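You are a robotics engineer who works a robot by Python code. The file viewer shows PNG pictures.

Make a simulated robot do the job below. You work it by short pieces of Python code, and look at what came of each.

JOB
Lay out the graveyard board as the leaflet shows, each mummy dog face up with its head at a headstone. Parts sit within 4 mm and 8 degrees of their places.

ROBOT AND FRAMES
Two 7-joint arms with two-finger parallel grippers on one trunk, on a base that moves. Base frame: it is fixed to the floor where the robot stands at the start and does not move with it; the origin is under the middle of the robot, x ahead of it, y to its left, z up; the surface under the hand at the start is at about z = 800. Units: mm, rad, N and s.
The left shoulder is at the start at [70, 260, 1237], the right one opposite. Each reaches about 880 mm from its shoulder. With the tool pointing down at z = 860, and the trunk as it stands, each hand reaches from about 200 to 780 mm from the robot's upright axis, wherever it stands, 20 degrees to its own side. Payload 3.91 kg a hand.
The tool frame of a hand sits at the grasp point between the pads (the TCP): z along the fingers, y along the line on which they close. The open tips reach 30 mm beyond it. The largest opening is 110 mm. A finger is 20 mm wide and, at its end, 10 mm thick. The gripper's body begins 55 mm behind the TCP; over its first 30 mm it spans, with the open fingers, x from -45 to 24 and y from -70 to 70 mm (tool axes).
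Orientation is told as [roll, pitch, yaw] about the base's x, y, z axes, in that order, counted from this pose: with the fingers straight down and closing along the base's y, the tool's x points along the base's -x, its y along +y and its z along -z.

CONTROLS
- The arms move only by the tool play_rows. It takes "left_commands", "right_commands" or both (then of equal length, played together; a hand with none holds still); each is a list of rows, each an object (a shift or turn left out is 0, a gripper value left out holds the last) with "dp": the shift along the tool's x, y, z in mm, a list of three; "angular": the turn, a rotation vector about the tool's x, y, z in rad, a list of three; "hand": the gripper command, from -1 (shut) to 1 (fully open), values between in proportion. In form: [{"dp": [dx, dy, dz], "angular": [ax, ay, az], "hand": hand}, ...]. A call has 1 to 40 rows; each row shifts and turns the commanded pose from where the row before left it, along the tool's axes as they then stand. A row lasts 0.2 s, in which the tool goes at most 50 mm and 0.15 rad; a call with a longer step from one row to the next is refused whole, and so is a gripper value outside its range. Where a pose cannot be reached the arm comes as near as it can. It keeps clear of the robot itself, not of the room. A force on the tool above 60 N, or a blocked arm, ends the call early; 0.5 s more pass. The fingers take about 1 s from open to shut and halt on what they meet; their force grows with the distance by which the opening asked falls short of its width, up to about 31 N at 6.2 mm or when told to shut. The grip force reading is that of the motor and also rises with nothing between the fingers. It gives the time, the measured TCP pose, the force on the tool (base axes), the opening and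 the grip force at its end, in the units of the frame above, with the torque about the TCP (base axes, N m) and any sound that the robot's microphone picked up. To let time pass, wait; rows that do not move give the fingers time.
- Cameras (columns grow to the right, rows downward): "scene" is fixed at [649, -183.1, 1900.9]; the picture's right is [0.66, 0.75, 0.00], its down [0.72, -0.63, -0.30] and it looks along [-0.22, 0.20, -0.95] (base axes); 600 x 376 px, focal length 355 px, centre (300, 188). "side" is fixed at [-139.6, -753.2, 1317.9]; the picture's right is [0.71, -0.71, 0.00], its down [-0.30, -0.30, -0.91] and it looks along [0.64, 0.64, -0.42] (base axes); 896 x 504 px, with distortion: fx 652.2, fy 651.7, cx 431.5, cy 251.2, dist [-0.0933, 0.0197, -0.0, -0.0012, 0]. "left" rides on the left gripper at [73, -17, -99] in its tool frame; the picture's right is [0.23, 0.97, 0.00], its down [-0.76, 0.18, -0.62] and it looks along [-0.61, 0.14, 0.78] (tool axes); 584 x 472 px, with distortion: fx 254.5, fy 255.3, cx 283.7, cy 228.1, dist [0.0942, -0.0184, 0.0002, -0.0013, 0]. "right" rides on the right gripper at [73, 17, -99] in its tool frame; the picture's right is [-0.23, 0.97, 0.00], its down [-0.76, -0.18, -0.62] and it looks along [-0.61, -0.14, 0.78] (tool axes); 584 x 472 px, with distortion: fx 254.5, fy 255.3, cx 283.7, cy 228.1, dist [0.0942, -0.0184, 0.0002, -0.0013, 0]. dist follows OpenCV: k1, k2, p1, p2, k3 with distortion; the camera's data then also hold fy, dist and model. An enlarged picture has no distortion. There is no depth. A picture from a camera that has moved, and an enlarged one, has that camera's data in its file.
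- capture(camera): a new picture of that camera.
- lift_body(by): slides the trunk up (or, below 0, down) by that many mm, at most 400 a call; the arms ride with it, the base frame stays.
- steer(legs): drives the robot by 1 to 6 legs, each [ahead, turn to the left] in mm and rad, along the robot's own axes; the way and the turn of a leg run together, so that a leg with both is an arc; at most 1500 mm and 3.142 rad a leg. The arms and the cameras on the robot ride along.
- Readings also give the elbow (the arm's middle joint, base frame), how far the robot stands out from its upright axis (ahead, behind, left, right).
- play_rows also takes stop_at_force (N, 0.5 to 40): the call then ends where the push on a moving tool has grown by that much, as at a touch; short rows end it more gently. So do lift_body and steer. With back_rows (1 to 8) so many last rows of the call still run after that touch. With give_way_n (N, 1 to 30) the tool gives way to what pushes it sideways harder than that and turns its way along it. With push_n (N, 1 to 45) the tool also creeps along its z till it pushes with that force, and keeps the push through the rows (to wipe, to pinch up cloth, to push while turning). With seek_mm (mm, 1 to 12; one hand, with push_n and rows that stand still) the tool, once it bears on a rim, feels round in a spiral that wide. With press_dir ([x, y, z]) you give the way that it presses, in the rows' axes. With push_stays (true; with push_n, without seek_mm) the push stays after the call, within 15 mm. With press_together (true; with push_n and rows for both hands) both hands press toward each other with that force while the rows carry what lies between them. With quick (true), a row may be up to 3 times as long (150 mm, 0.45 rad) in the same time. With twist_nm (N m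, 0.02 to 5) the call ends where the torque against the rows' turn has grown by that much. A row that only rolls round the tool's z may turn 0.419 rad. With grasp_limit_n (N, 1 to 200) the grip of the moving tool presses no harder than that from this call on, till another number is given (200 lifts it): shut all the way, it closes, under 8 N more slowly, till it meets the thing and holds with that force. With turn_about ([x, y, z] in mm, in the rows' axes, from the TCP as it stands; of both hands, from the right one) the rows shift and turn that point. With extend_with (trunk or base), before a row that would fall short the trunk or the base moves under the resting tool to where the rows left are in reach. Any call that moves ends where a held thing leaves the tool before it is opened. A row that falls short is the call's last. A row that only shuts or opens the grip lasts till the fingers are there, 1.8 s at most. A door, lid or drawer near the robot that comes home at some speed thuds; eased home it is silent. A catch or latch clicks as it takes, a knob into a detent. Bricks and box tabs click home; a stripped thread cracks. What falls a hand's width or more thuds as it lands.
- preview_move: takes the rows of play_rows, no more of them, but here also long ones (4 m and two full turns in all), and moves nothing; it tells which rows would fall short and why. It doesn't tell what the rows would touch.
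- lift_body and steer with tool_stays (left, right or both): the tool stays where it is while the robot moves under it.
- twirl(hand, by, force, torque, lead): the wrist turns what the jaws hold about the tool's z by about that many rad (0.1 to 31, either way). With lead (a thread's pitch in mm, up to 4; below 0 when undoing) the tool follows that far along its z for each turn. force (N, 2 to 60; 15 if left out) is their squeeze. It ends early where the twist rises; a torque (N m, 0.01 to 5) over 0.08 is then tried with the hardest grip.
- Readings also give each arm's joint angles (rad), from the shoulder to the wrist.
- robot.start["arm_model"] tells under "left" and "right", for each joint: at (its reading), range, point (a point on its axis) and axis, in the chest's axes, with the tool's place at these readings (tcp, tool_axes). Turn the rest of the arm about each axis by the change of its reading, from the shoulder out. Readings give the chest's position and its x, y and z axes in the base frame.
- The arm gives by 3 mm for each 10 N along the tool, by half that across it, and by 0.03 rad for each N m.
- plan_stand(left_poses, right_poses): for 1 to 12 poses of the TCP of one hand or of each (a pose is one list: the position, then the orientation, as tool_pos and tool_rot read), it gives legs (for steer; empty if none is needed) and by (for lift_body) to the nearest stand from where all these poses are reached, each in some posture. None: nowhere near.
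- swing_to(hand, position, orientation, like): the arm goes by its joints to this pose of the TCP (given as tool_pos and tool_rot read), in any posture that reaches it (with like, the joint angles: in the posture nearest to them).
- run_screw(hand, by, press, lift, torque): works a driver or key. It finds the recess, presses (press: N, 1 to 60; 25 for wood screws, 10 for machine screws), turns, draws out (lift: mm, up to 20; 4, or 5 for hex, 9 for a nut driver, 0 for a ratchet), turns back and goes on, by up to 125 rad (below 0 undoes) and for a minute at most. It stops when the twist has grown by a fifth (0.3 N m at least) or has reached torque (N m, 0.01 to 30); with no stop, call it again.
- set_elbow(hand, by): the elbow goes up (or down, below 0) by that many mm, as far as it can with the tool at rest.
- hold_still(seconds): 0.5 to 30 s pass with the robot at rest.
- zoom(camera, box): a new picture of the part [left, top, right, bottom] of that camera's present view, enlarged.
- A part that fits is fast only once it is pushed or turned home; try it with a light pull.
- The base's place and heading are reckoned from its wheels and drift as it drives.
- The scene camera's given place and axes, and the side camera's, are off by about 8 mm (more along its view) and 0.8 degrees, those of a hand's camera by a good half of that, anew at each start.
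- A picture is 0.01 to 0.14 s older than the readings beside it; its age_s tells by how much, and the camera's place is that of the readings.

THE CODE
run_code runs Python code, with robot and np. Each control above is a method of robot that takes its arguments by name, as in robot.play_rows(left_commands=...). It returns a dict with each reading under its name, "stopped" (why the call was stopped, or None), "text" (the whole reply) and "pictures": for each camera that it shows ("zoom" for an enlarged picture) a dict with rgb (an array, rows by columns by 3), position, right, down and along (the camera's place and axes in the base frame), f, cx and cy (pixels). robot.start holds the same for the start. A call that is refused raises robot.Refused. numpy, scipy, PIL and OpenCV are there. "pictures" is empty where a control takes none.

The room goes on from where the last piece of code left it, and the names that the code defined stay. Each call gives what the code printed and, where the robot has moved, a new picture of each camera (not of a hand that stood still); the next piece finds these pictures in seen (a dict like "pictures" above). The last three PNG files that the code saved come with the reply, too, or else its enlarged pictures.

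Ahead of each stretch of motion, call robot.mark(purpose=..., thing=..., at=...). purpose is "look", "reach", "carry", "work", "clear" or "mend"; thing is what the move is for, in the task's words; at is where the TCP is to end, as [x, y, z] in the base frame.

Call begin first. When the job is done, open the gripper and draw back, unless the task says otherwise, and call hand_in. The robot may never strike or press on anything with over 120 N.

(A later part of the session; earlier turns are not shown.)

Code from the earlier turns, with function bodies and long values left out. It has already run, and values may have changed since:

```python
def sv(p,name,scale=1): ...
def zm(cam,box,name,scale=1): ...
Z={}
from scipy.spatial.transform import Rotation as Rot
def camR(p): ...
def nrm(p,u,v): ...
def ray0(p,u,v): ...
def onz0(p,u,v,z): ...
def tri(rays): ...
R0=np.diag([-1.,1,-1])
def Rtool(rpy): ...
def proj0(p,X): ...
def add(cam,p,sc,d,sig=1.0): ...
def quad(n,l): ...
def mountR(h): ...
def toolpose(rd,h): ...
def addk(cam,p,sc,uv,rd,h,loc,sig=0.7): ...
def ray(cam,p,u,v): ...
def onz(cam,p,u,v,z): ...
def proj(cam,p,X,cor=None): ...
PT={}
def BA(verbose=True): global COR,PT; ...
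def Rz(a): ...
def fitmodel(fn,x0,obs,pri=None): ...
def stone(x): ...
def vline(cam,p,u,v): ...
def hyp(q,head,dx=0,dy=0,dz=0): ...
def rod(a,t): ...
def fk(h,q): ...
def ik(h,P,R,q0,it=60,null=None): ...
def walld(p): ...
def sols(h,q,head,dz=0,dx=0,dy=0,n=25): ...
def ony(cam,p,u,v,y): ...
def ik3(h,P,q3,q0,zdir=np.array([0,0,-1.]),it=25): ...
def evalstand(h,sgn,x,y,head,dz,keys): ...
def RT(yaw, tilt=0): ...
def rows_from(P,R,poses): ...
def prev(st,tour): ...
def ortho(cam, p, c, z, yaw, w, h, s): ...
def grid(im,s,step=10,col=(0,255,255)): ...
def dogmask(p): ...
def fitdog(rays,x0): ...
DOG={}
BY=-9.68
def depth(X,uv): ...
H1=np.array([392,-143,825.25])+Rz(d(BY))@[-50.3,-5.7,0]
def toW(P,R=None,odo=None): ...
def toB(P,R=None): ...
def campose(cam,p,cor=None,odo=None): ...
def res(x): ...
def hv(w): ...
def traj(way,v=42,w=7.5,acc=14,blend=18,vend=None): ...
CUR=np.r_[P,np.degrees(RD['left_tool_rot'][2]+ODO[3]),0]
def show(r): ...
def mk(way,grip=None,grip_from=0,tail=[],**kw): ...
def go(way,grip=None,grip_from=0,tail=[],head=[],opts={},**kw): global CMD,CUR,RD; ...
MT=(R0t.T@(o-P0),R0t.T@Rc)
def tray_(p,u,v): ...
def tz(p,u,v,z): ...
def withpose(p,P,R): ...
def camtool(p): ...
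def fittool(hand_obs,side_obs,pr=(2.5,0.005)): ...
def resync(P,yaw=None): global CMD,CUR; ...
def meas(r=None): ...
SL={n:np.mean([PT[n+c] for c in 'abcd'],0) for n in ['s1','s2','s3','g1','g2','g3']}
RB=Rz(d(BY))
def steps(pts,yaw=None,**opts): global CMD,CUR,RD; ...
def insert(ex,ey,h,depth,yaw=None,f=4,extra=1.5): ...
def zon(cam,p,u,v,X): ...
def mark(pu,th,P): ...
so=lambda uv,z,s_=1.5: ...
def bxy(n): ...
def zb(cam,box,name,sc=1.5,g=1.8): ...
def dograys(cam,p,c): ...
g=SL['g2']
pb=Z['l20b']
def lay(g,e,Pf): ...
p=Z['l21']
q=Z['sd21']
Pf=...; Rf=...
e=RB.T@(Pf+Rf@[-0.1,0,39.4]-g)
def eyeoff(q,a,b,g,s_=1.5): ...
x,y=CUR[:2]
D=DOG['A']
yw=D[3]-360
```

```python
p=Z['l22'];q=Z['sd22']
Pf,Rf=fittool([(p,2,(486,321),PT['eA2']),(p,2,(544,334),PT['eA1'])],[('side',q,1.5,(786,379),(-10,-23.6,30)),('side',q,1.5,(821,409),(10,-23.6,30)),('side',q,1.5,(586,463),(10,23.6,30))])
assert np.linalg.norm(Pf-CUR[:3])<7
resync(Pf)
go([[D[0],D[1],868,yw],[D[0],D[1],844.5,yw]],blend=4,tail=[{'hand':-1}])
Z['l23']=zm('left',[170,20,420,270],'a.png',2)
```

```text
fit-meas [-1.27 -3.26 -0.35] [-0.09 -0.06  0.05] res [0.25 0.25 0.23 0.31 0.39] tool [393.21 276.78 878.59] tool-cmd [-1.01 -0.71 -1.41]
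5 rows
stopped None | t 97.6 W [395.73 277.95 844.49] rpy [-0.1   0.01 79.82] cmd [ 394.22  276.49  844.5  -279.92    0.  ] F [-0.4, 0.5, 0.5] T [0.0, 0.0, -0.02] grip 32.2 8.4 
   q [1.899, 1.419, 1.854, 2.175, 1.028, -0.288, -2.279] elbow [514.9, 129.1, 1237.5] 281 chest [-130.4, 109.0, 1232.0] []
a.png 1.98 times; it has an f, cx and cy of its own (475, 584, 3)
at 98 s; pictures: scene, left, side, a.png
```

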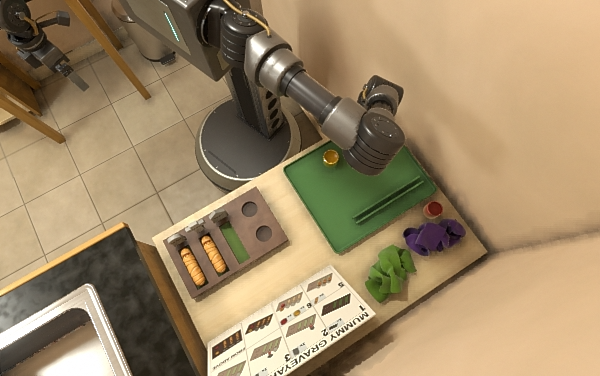

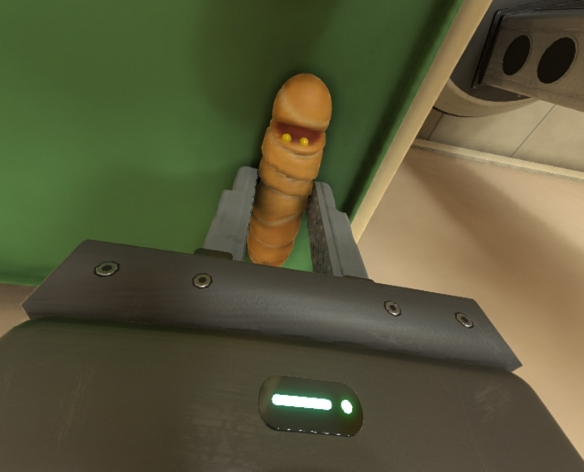

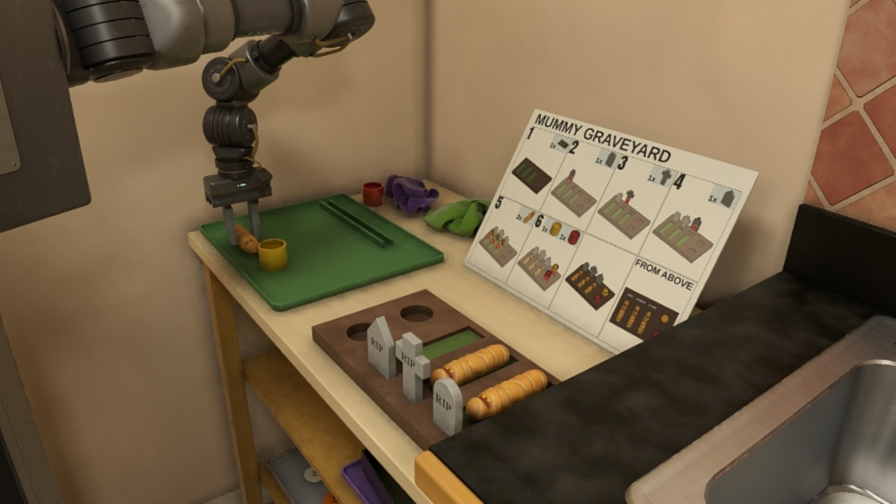

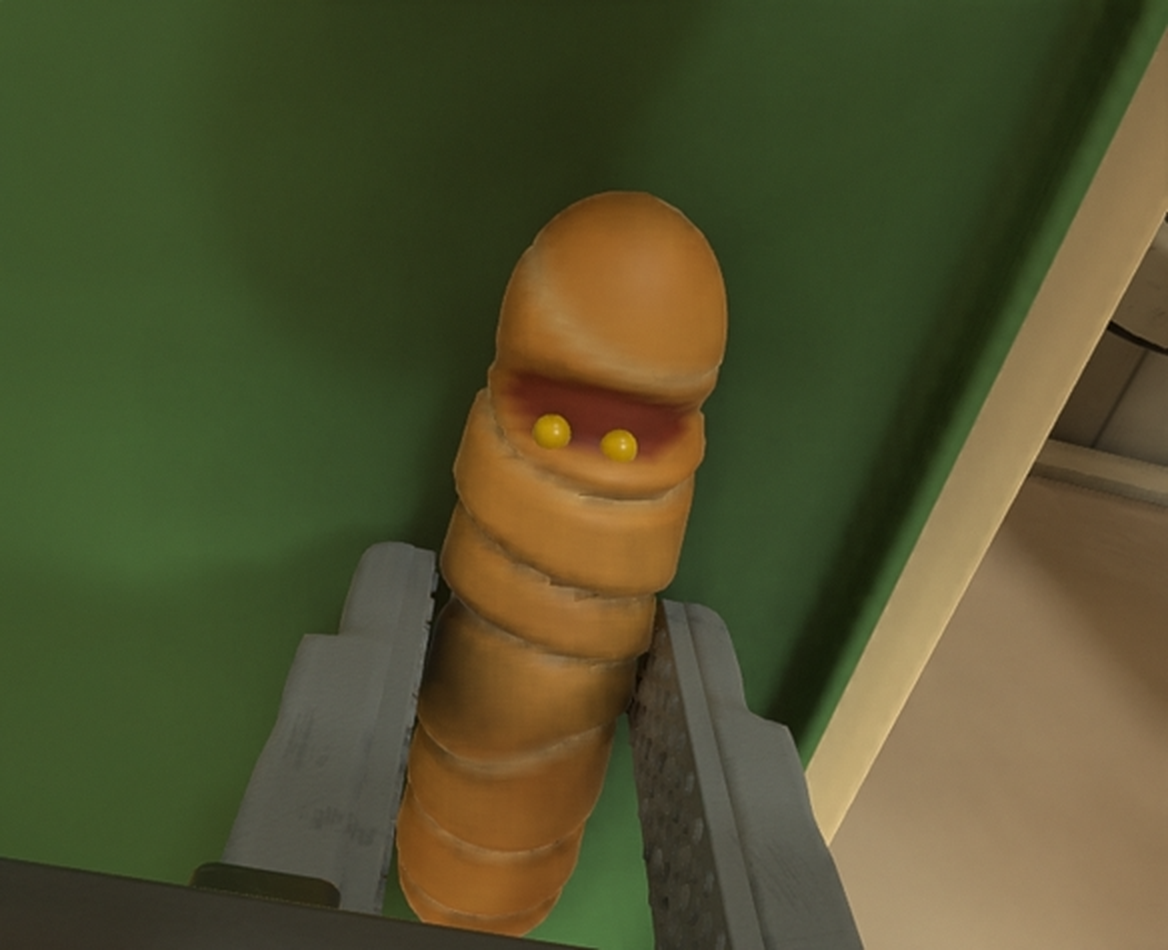

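```python
p=Z['l23'];E1,E2=tz(p,551/2,432/2,16.5),tz(p,619/2,446/2,16.5);print(E1,E2)
g=SL['g3'];yw=BY-360
mark('carry','third mummy dog',[g[0],g[1],858])
go([[CUR[0],CUR[1],906,CUR[3]],[450,110,908,-296],[440,-130,905,yw+8],[g[0]-1,g[1]-1,894,yw],[g[0]-1,g[1]-1,869,yw]],blend=11)
Z['l24']=zm('left',[170,20,420,270],'a.png',2)
Z['sd24']=zm('side',[380,290,510,390],'b.png',1.5)
```

```text
[34.64 -5.8  16.5 ] [34.8   2.57 16.5 ]
22 rows
stopped None | t 102.4 W [ 391.66 -238.71  868.43] rpy [ 0.07  0.1  -9.89] cmd [ 389.13 -240.17  869.   -369.68    0.  ] F [-0.3, -0.1, -0.3] T [0.03, 0.01, -0.01] grip 32.2 8.0 
   q [1.724, -0.059, 2.19, 1.899, 0.946, -0.037, -2.117] elbow [211.5, -283.6, 1275.8] 739 chest [-129.4, 110.5, 1234.4] []
a.png 1.98 times; it has an f, cx and cy of its own (475, 584, 3)
b.png 5.01 times; it has an f, cx and cy of its own (506, 896, 3)
at 102 s; pictures: scene, left, side, a.png, b.png
```

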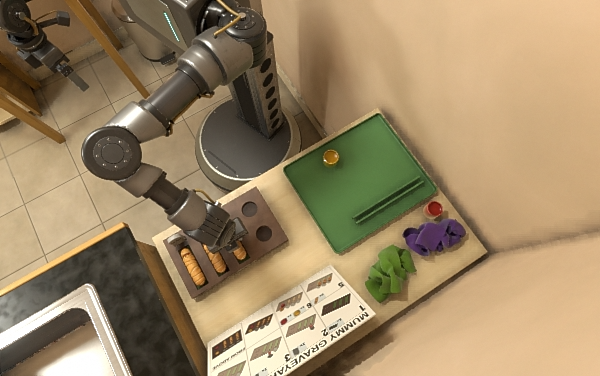

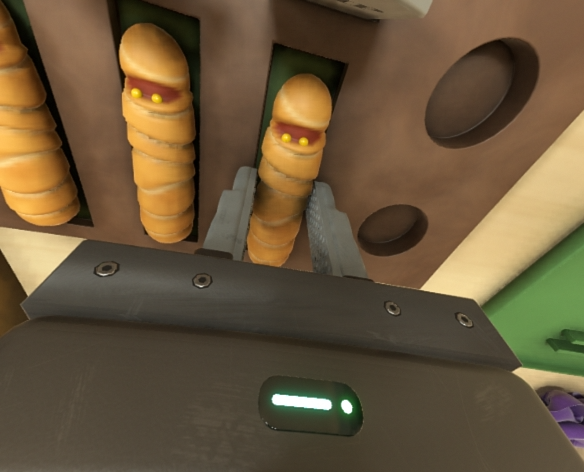

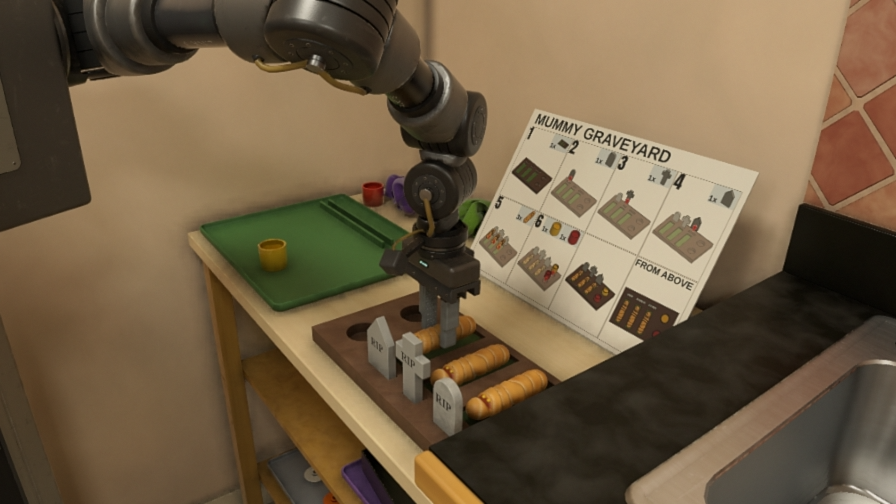

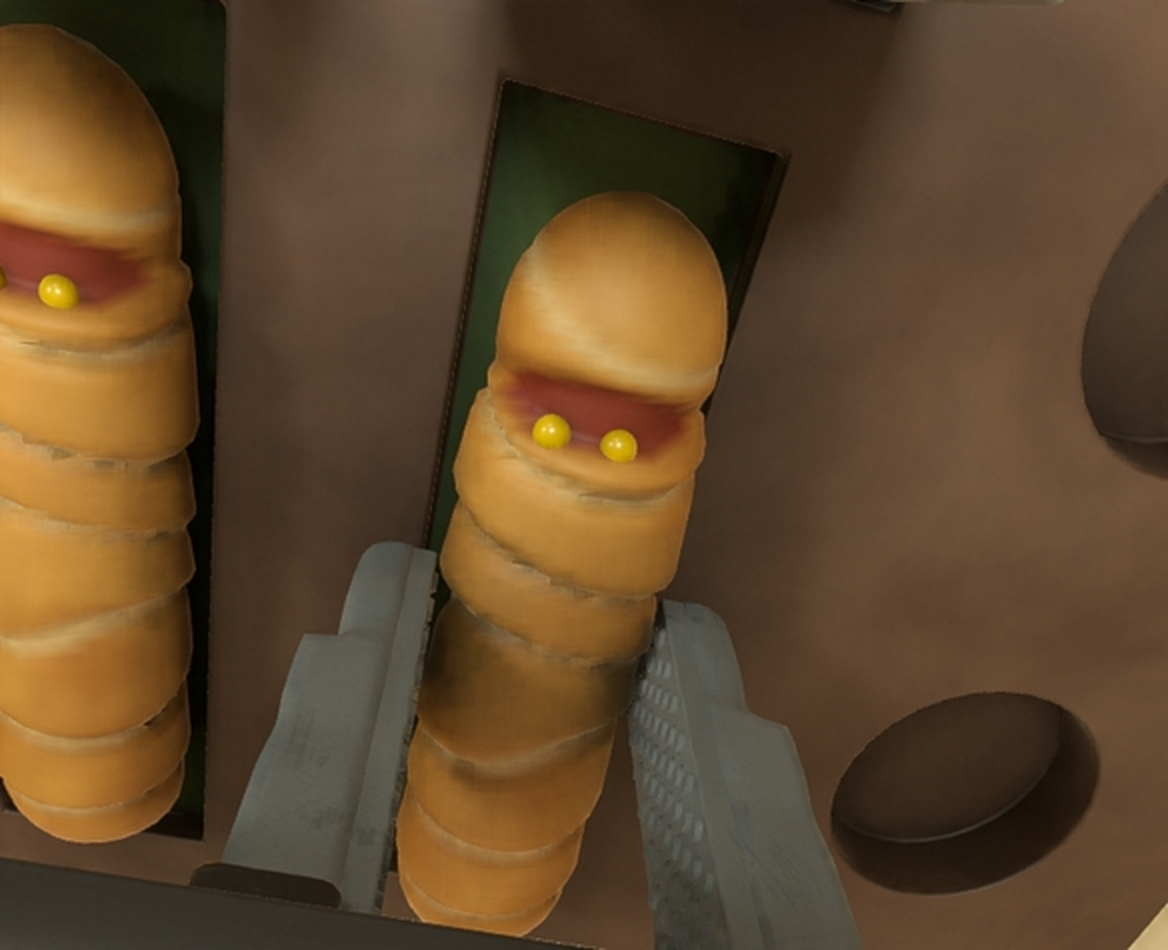

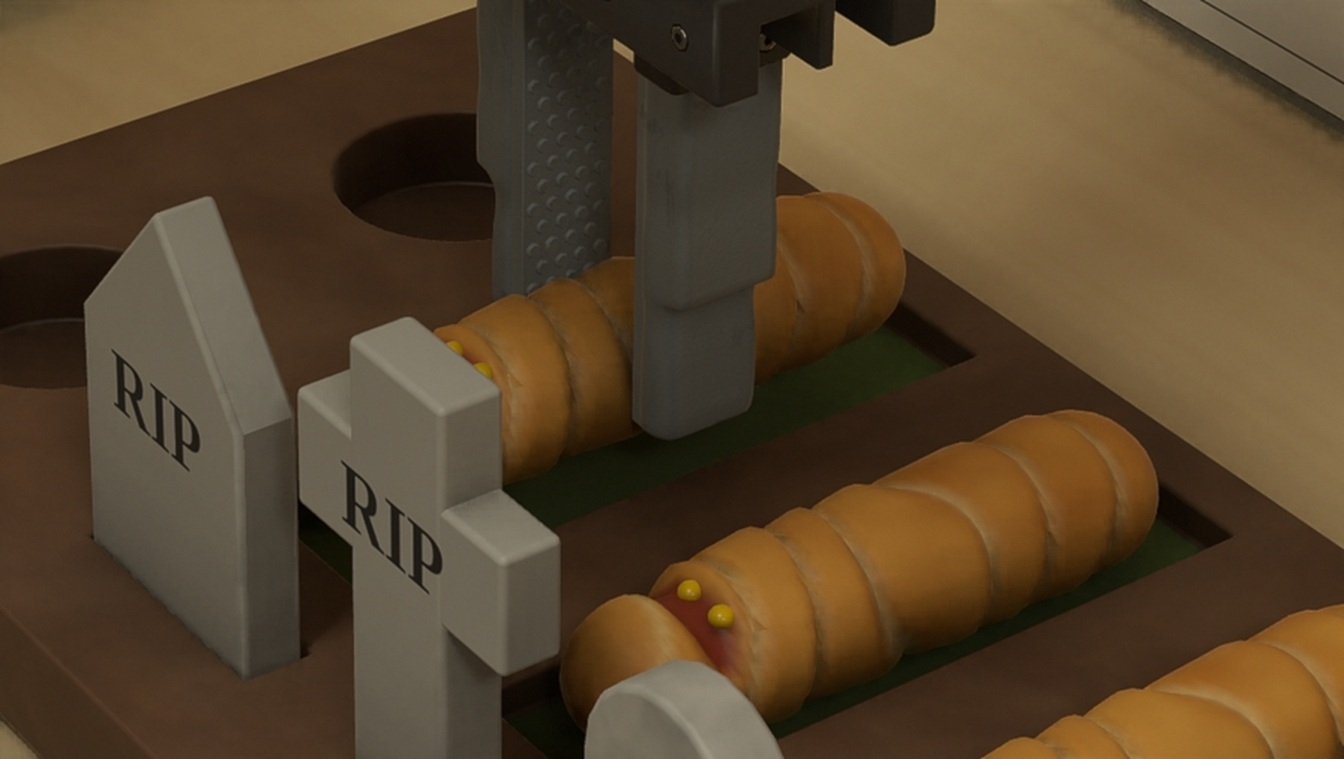

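```python
p=Z['l24'];q=Z['sd24']
Pf,Rf=fittool([(p,2,(499,72),PT['g3a']),(p,2,(794,152),PT['g3b']),(p,2,(204,841),PT['g2c'])],[('side',q,1.5,(481,374),E1),('side',q,1.5,(452,351),E2),('side',q,1.5,(633,419),(10,-16.6,30))])
e=RB.T@(Pf+Rf@[-0.4,0,39.5]-g);print('dog bottom vs grave',e,np.degrees(Rot.from_matrix(Rf@R0).as_euler('xyz')))
assert np.abs(e).max()<7
lay(g,e,Pf)
Z['l25']=zm('left',[170,20,420,270],'a.png',2)
Z['sd25']=zm('side',[380,290,510,390],'b.png',1.5)
```

```text
fit-meas [-1.75 -0.06  0.37] [-0.06 -0.04  0.04] res [0.18 0.42 0.19 0.28 0.29 0.51] tool [ 389.9  -238.77  868.8 ] tool-cmd [ 0.77  1.4  -0.2 ]
dog bottom vs grave [0.07 0.37 4.04] [ 0.02  0.05 -9.85]
stopped stopped in row 7 (left hand): the force on the tool changed by as much as was asked; the commanded pose now lies on the row's line, as far along as the tool got | t 104.5 W [ 391.33 -240.33  859.11] rpy [ 0.1   0.04 -9.78] cmd [ 389.58 -240.39  859.49 -369.68    0.  ] F [0.4, -0.4, 0.3] T [0.04, 0.0, 0.0] grip 32.2 8.3 
   q [1.702, -0.058, 2.199, 1.88, 0.941, -0.049, -2.101] elbow [211.1, -283.7, 1266.7] 739 chest [-129.5, 110.6, 1234.4] []
moved [-0.05 -1.65 -9.31]
a.png 1.98 times; it has an f, cx and cy of its own (475, 584, 3)
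b.png 5.01 times; it has an f, cx and cy of its own (506, 896, 3)
at 104 s; pictures: scene, left, side, a.png, b.png
```

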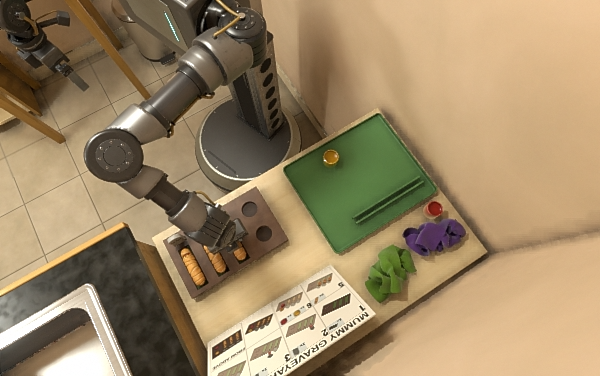

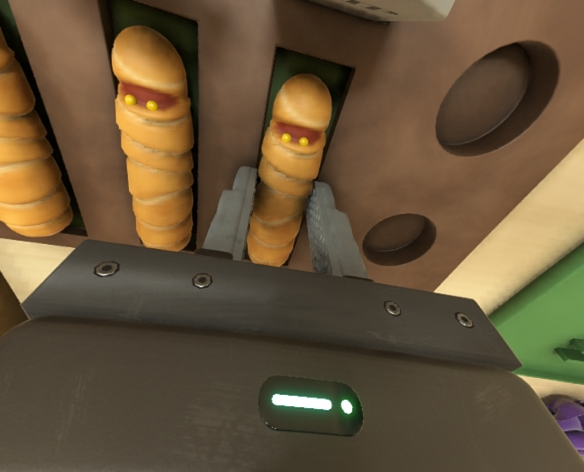

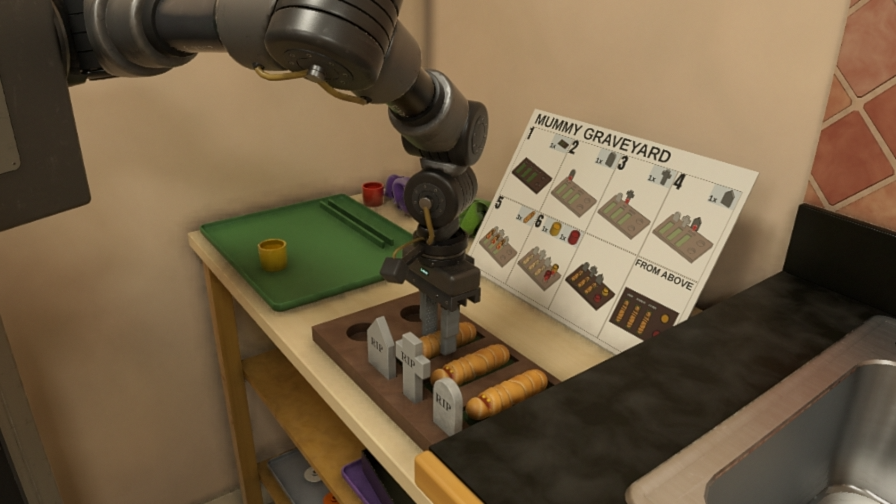

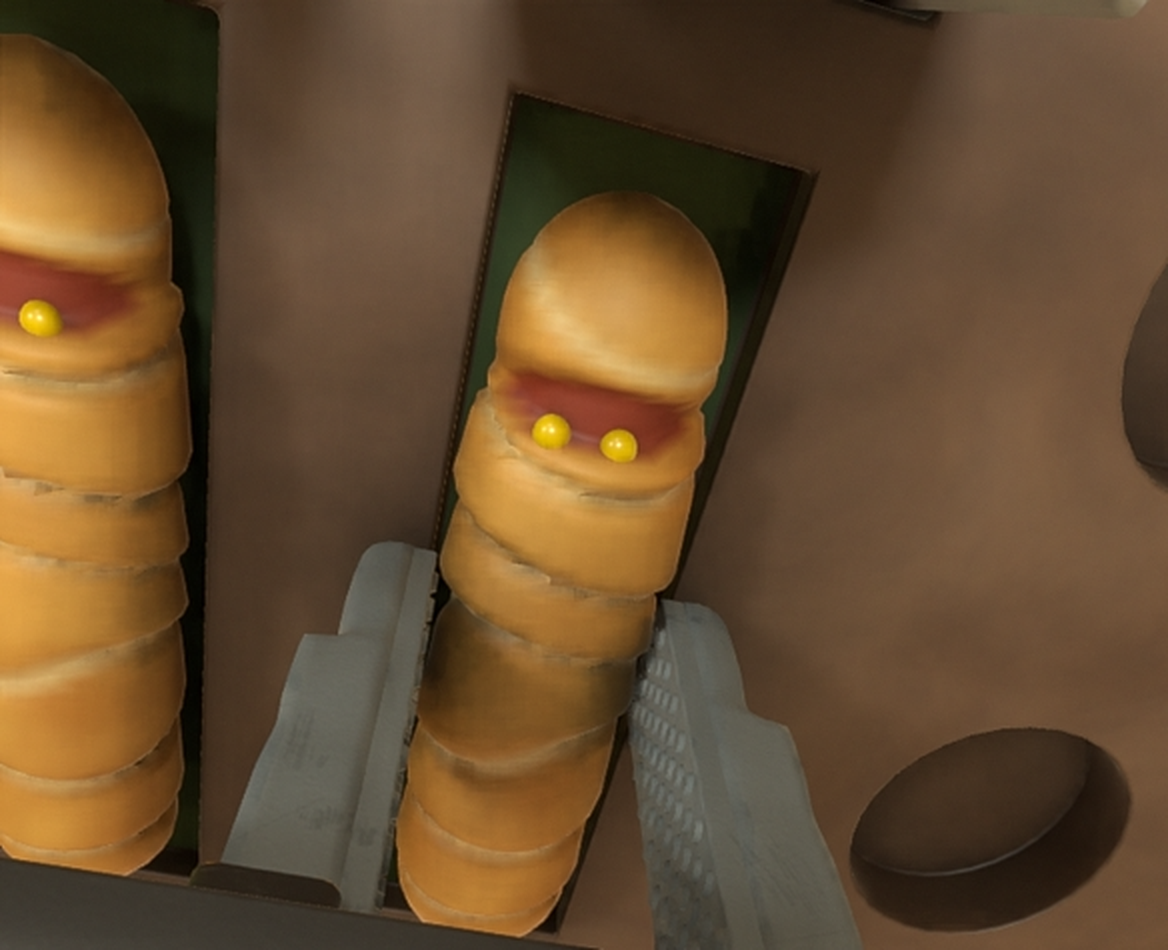

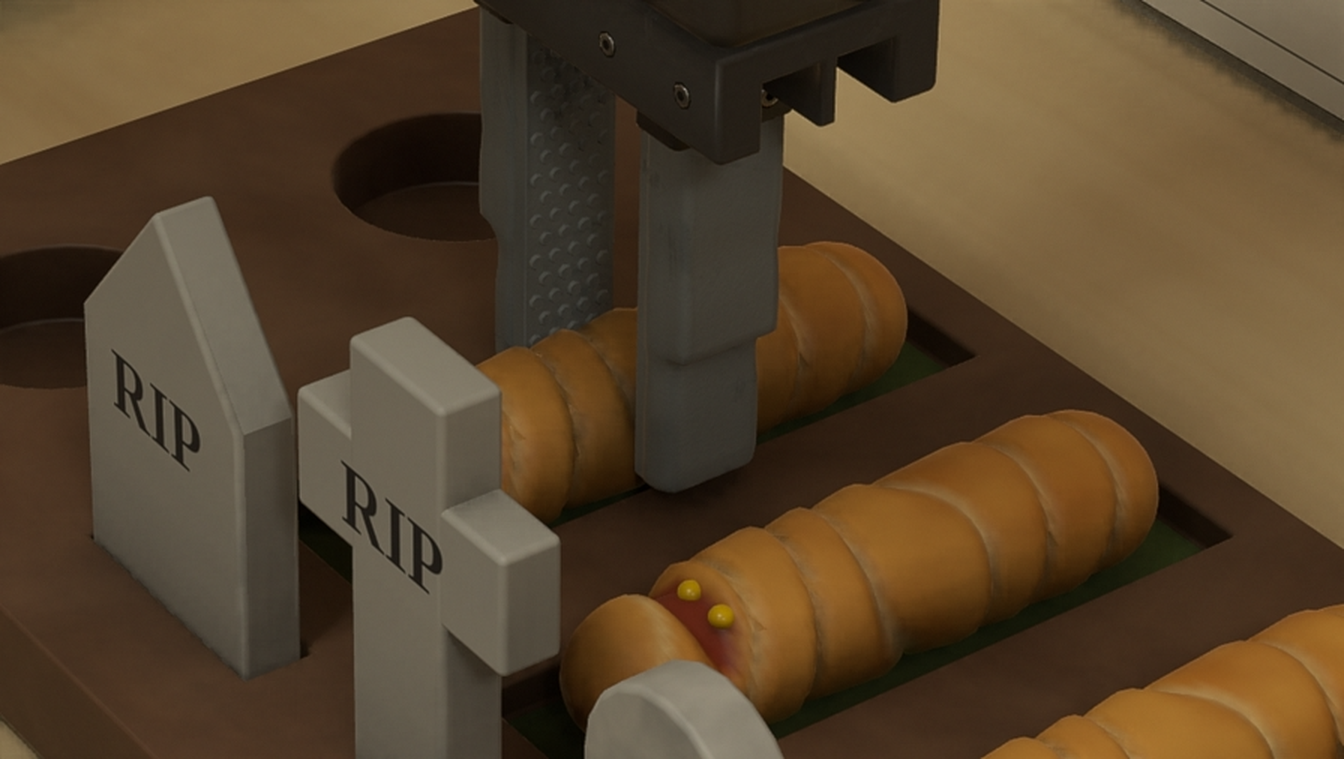

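```python
p=Z['l25'];q=Z['sd25']
Pf,Rf=fittool([(p,2,(511,85),PT['g3a']),(p,2,(823,171),PT['g3b']),(p,2,(559,935),PT['g3c']),(p,2,(223,7),PT['g2b'])],[('side',q,1.5,(636,472),(10,-16.6,30))])
e=RB.T@(Pf+Rf@[-0.4,0,39.5]-g);print('dog bottom vs grave',e)
assert np.linalg.norm(e[:2])<2.3
resync(Pf)
x,y=CUR[:2]
mark('clear','third mummy dog',[x,y,897])
go([[x,y,897,CUR[3]]],head=[{'hand':hv(46)}])
Y=PT['yel'];yw=-279.7
mark('reach','yellow cup',[Y[0],Y[1],855])
go([[425,-40,903,-325],[Y[0],Y[1],900,yw],[Y[0],Y[1]+1,888,yw]],grip=66,grip_from=0.2,blend=12)
Z['l26']=zm('left',[170,30,420,270],'a.png',2)
Z['sd26']=zm('side',[230,195,310,280],'b.png',1.5)
Z['sc26']=zm('scene',[150,180,300,305],'c.png',2)
```

```text
fit-meas [-1.9   0.   -0.02] [-0.09  0.21  0.26] res [0.39 0.23 0.32 0.46 0.22] tool [ 389.43 -240.33  859.1 ] tool-cmd [-0.15  0.06 -0.39]
dog bottom vs grave [-0.26 -1.28 -5.66]
5 rows
stopped None | t 106.0 W [ 389.84 -241.28  897.23] rpy [ 0.19  0.05 -9.95] cmd [ 389.43 -240.33  897.   -369.68    0.  ] F [0.6, -0.6, -0.4] T [0.01, -0.02, 0.0] grip 46.4 0.0 
   q [1.778, -0.082, 2.149, 1.941, 0.977, 0.005, -2.136] elbow [198.9, -280.9, 1295.0] 738 chest [-129.4, 110.6, 1234.4] []
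16 rows
stopped None | t 109.5 W [387.96 167.21 886.69] rpy [ 0.07  0.13 79.82] cmd [ 386.44  163.03  888.   -279.7     0.  ] F [-0.6, 0.5, 1.0] T [0.01, 0.0, 0.02] grip 66.1 0.1 
   q [1.756, 1.075, 1.943, 2.456, 1.147, -0.344, -2.213] elbow [507.3, -1.4, 1252.9] 411 chest [-130.8, 109.6, 1233.9] []
a.png 2.06 times; it has an f, cx and cy of its own (475, 584, 3)
b.png 5.89 times; it has an f, cx and cy of its own (506, 896, 3)
c.png 3.01 times; it has an f, cx and cy of its own (376, 600, 3)
at 110 s; pictures: scene, left, side, a.png, b.png, c.png
```

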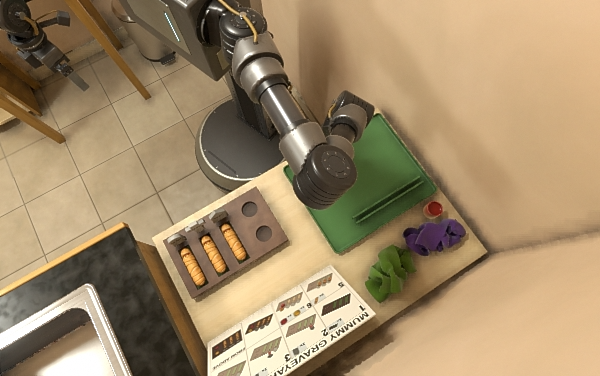

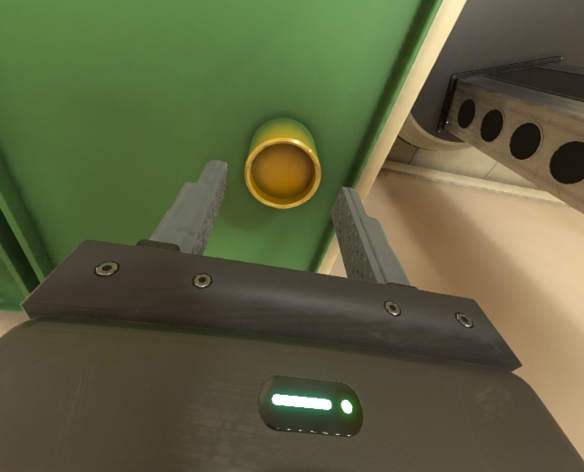

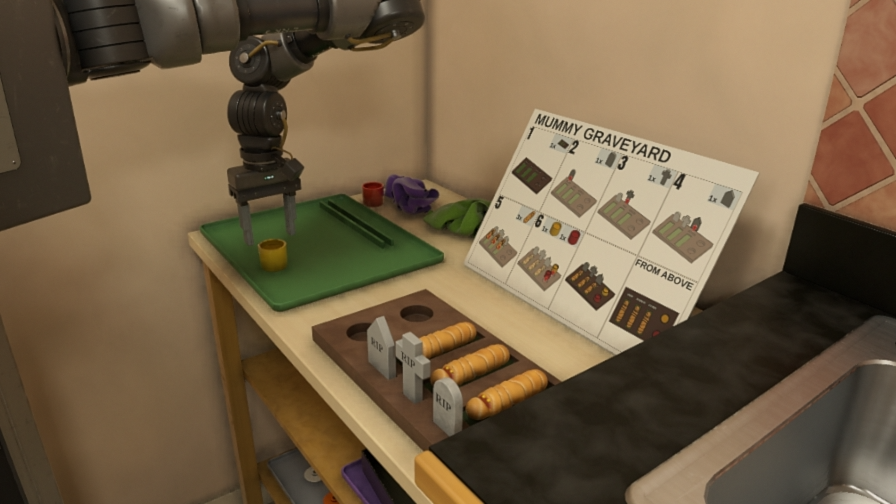

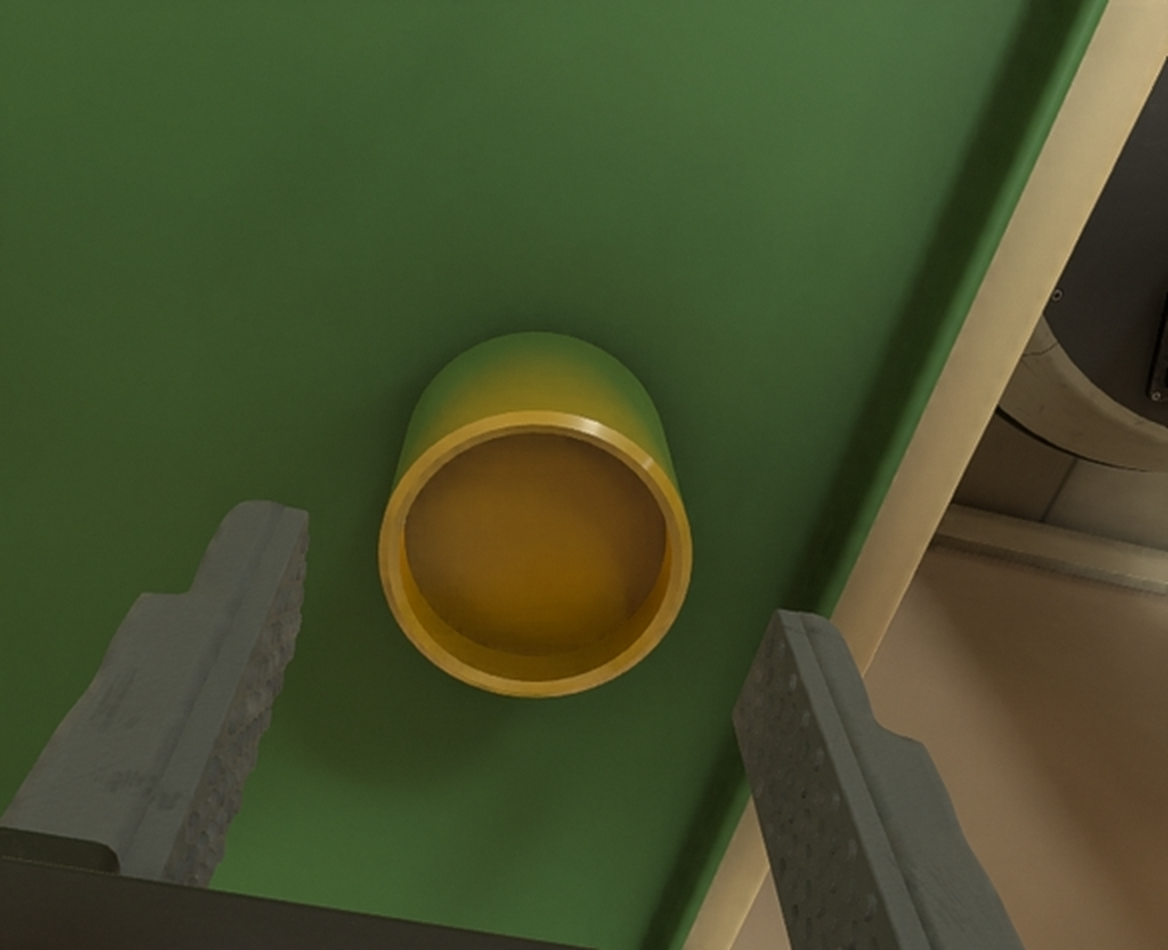

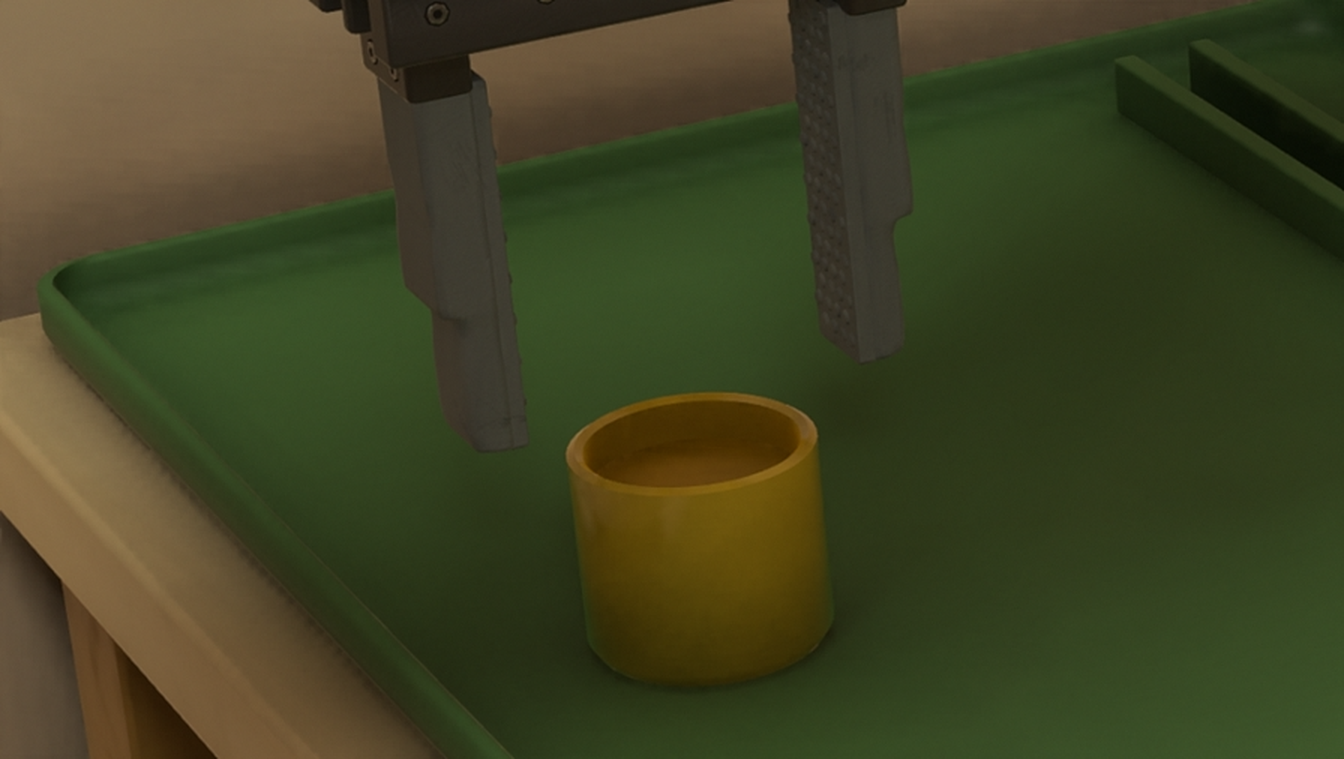

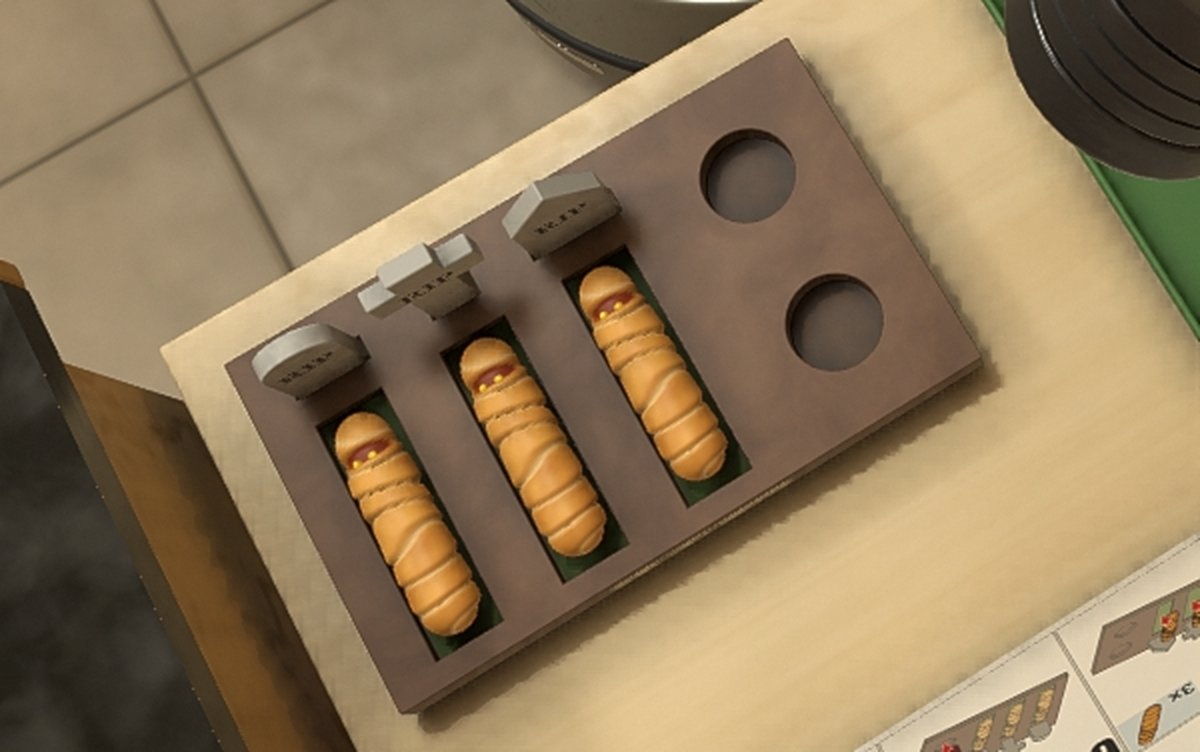

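```python
def circ(P):
    P=np.array(P)[:,:2];A=np.c_[2*P,np.ones(len(P))];s=np.linalg.lstsq(A,(P**2).sum(1),rcond=None)[0];return s[:2],np.sqrt(s[2]+s[:2]@s[:2])
p=Z['l26'];q=Z['sd26']
rim=[(378,553),(535,409),(692,553),(535,697)]
c,r_=circ([tz(p,u/2,v/2,40) for u,v in rim]);print(c,r_)
cw,rw=circ([onz('side',q,u/1.5,v/1.5,846.8) for u,v in [(566,457),(818,431),(715,392),(668,496)]]);print(cw,rw)
def tproj(p,X):
    q=(np.atleast_2d(X)-MT[0])@MT[1];return np.c_[p['cx']+p['f']*q[:,0]/q[:,2],p['cy']+p['f']*q[:,1]/q[:,2]]
Pf,Rf=fittool([(p,1,tproj(p,[c[0],c[1],40])[0],Y)]*3,[('side',q,1.5,(820,334),(-10,-33.5,30)),('side',q,1.5,(861,365),(10,-33.5,30)),('side',q,1.5,(529,445),(10,33.5,30))])
assert np.linalg.norm(Pf-CUR[:3])<7
resync(Pf)
go([[Y[0],Y[1],877,yw],[Y[0],Y[1],855,yw]],blend=4,tail=[{'hand':-1}],opts={'grasp_limit_n':15})
Z['l27']=zm('left',[200,90,370,260],'a.png',2)
Z['sd27']=zm('side',[230,195,310,280],'b.png',1.5)
```

```text
[ 3.57 -0.72] 23.67418591743133
[386.25 161.68] 24.19797927968005
fit-meas [-1.4  -1.78  0.71] [-0.04  0.06 -0.14] res [0.09 0.09 0.09 0.41 0.39 0.38] tool [386.56 165.43 887.4 ] tool-cmd [ 0.13  2.4  -0.6 ]
5 rows
stopped None | t 112.0 W [388.29 161.08 856.85] rpy [ 0.16 -0.05 80.31] cmd [ 386.44  162.03  855.   -279.7     0.  ] F [0.2, 1.0, 1.1] T [-0.01, -0.01, 0.01] grip 47.6 13.9 
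   q [1.705, 1.089, 2.121, 2.393, 1.031, -0.422, -2.11] elbow [507.1, 1.2, 1240.1] 408 chest [-131.0, 109.5, 1233.9] []
a.png 2.86 times; it has an f, cx and cy of its own (475, 584, 3)
b.png 5.89 times; it has an f, cx and cy of its own (506, 896, 3)
at 112 s; pictures: scene, left, side, a.png, b.png
```

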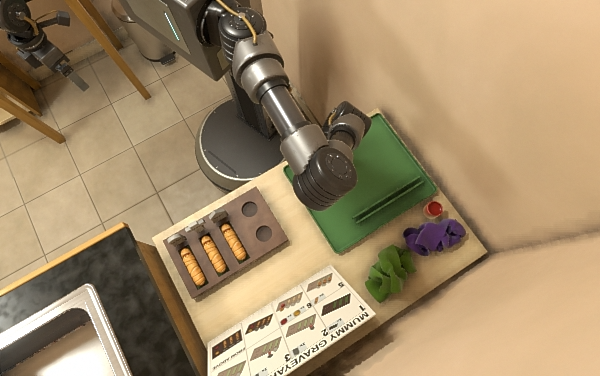

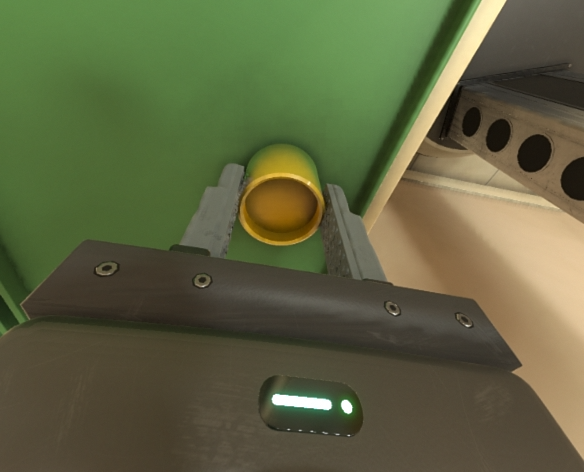

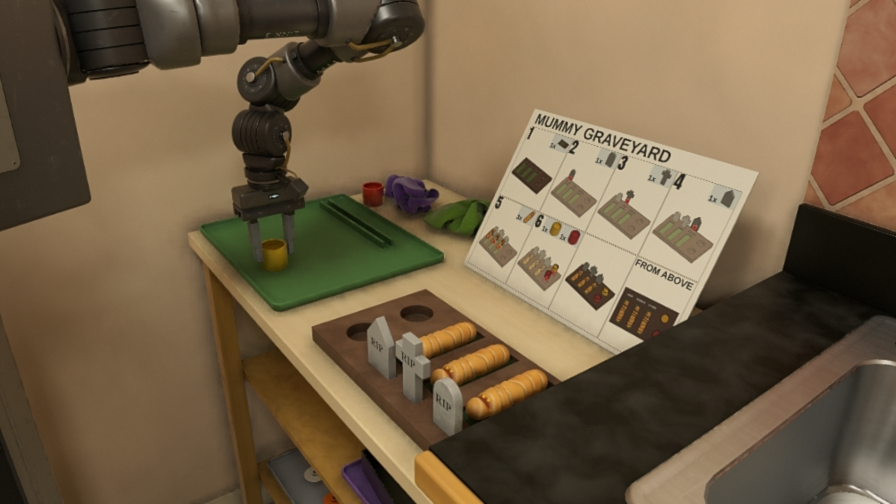

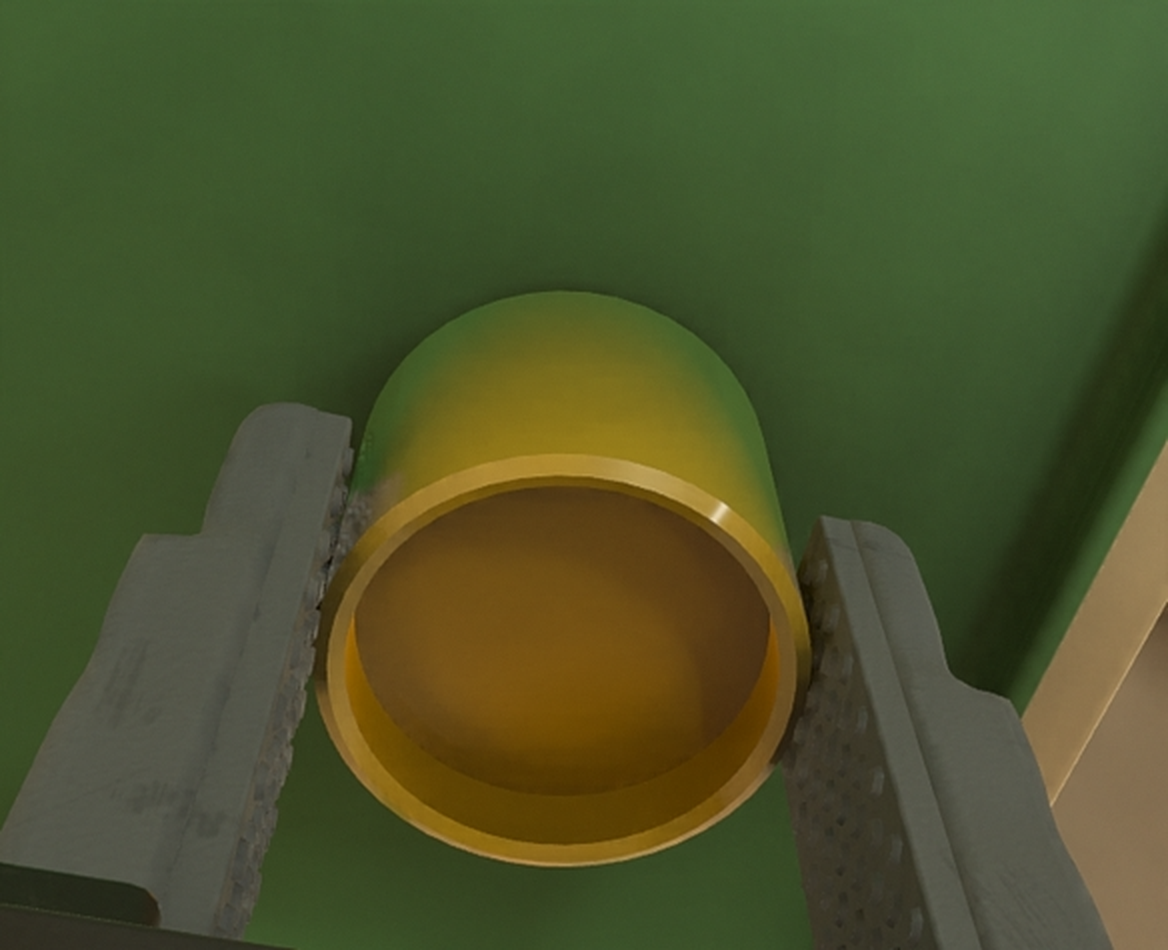

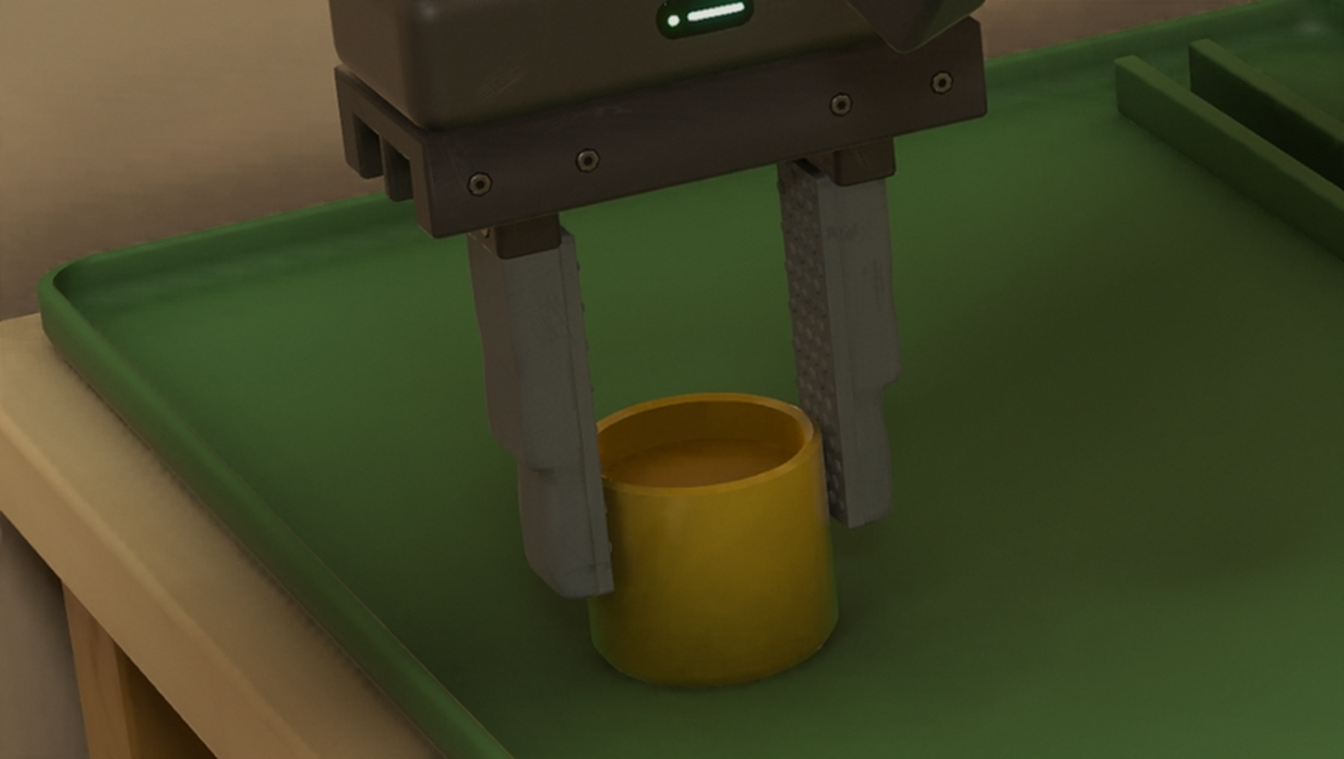

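```python
p=Z['l27'];q=Z['sd27']
rim=[(315,660),(563,453),(812,660),(563,867)]
for z in (8,9,10): print(z,circ([tz(p,u/2,v/2,z) for u,v in rim]))
c,_=circ([tz(p,u/2,v/2,9) for u,v in rim])
Pf,Rf=fittool([(p,1,tproj(p,[c[0],c[1],9])[0],Y+[0.9,-0.2,0])]*3,[('side',q,1.5,(849,529),(10,-24.3,30)),('side',q,1.5,(615,590),(10,24.3,30))])
CO=Rf.T@(np.array([Y[0]+0.9,Y[1]-0.2,805])-Pf);print('cup bottom in tool',CO)
resync(Pf)
t=H1-RT(yw)@CO
mark('carry','yellow cup',t+[0,0,-16])
go([[CUR[0],CUR[1],892,yw],[405,0,894,yw],[t[0],t[1],894,yw],[t[0],t[1],t[2]+4.5,yw]],blend=10,v=32,acc=9)
Z['l28']=zm('left',[200,90,370,260],'a.png',2)
Z['sd28']=zm('side',[330,285,400,350],'b.png',1.5)
Z['l28b']=zm('left',[0,0,400,270],'c.png',2)
```

```text
8 (array([-1.58, -0.08]), np.float64(23.291941929622045))
9 (array([-2.26,  0.06]), np.float64(23.4996707232961))
10 (array([-2.95,  0.2 ]), np.float64(23.707399516970153))
fit-meas [-1.21 -1.73 -0.7 ] [-0.01 -0.01  0.01] res [0.03 0.03 0.03 0.03 0.06] tool [387.08 159.35 856.14] tool-cmd [ 0.64 -2.68  1.14]
cup bottom in tool [-2.45  0.03 51.14]
16 rows
stopped None | t 115.5 W [ 338.77 -141.28  878.79] rpy [ 0.16 -0.08 80.32] cmd [ 341.07 -142.59  880.89 -279.7     0.  ] F [-0.3, 0.9, -1.1] T [-0.01, 0.0, 0.01] grip 47.6 14.4 
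   q [1.724, -0.059, 2.19, 2.297, 0.997, -0.265, -0.874] elbow [209.5, -283.0, 1275.6] 739 chest [-130.9, 109.2, 1233.9] []
a.png 2.86 times; it has an f, cx and cy of its own (475, 584, 3)
b.png 7.73 times; it has an f, cx and cy of its own (506, 896, 3)
c.png 1.55 times; it has an f, cx and cy of its own (475, 584, 3)
at 116 s; pictures: scene, left, side, a.png, b.png, c.png
```

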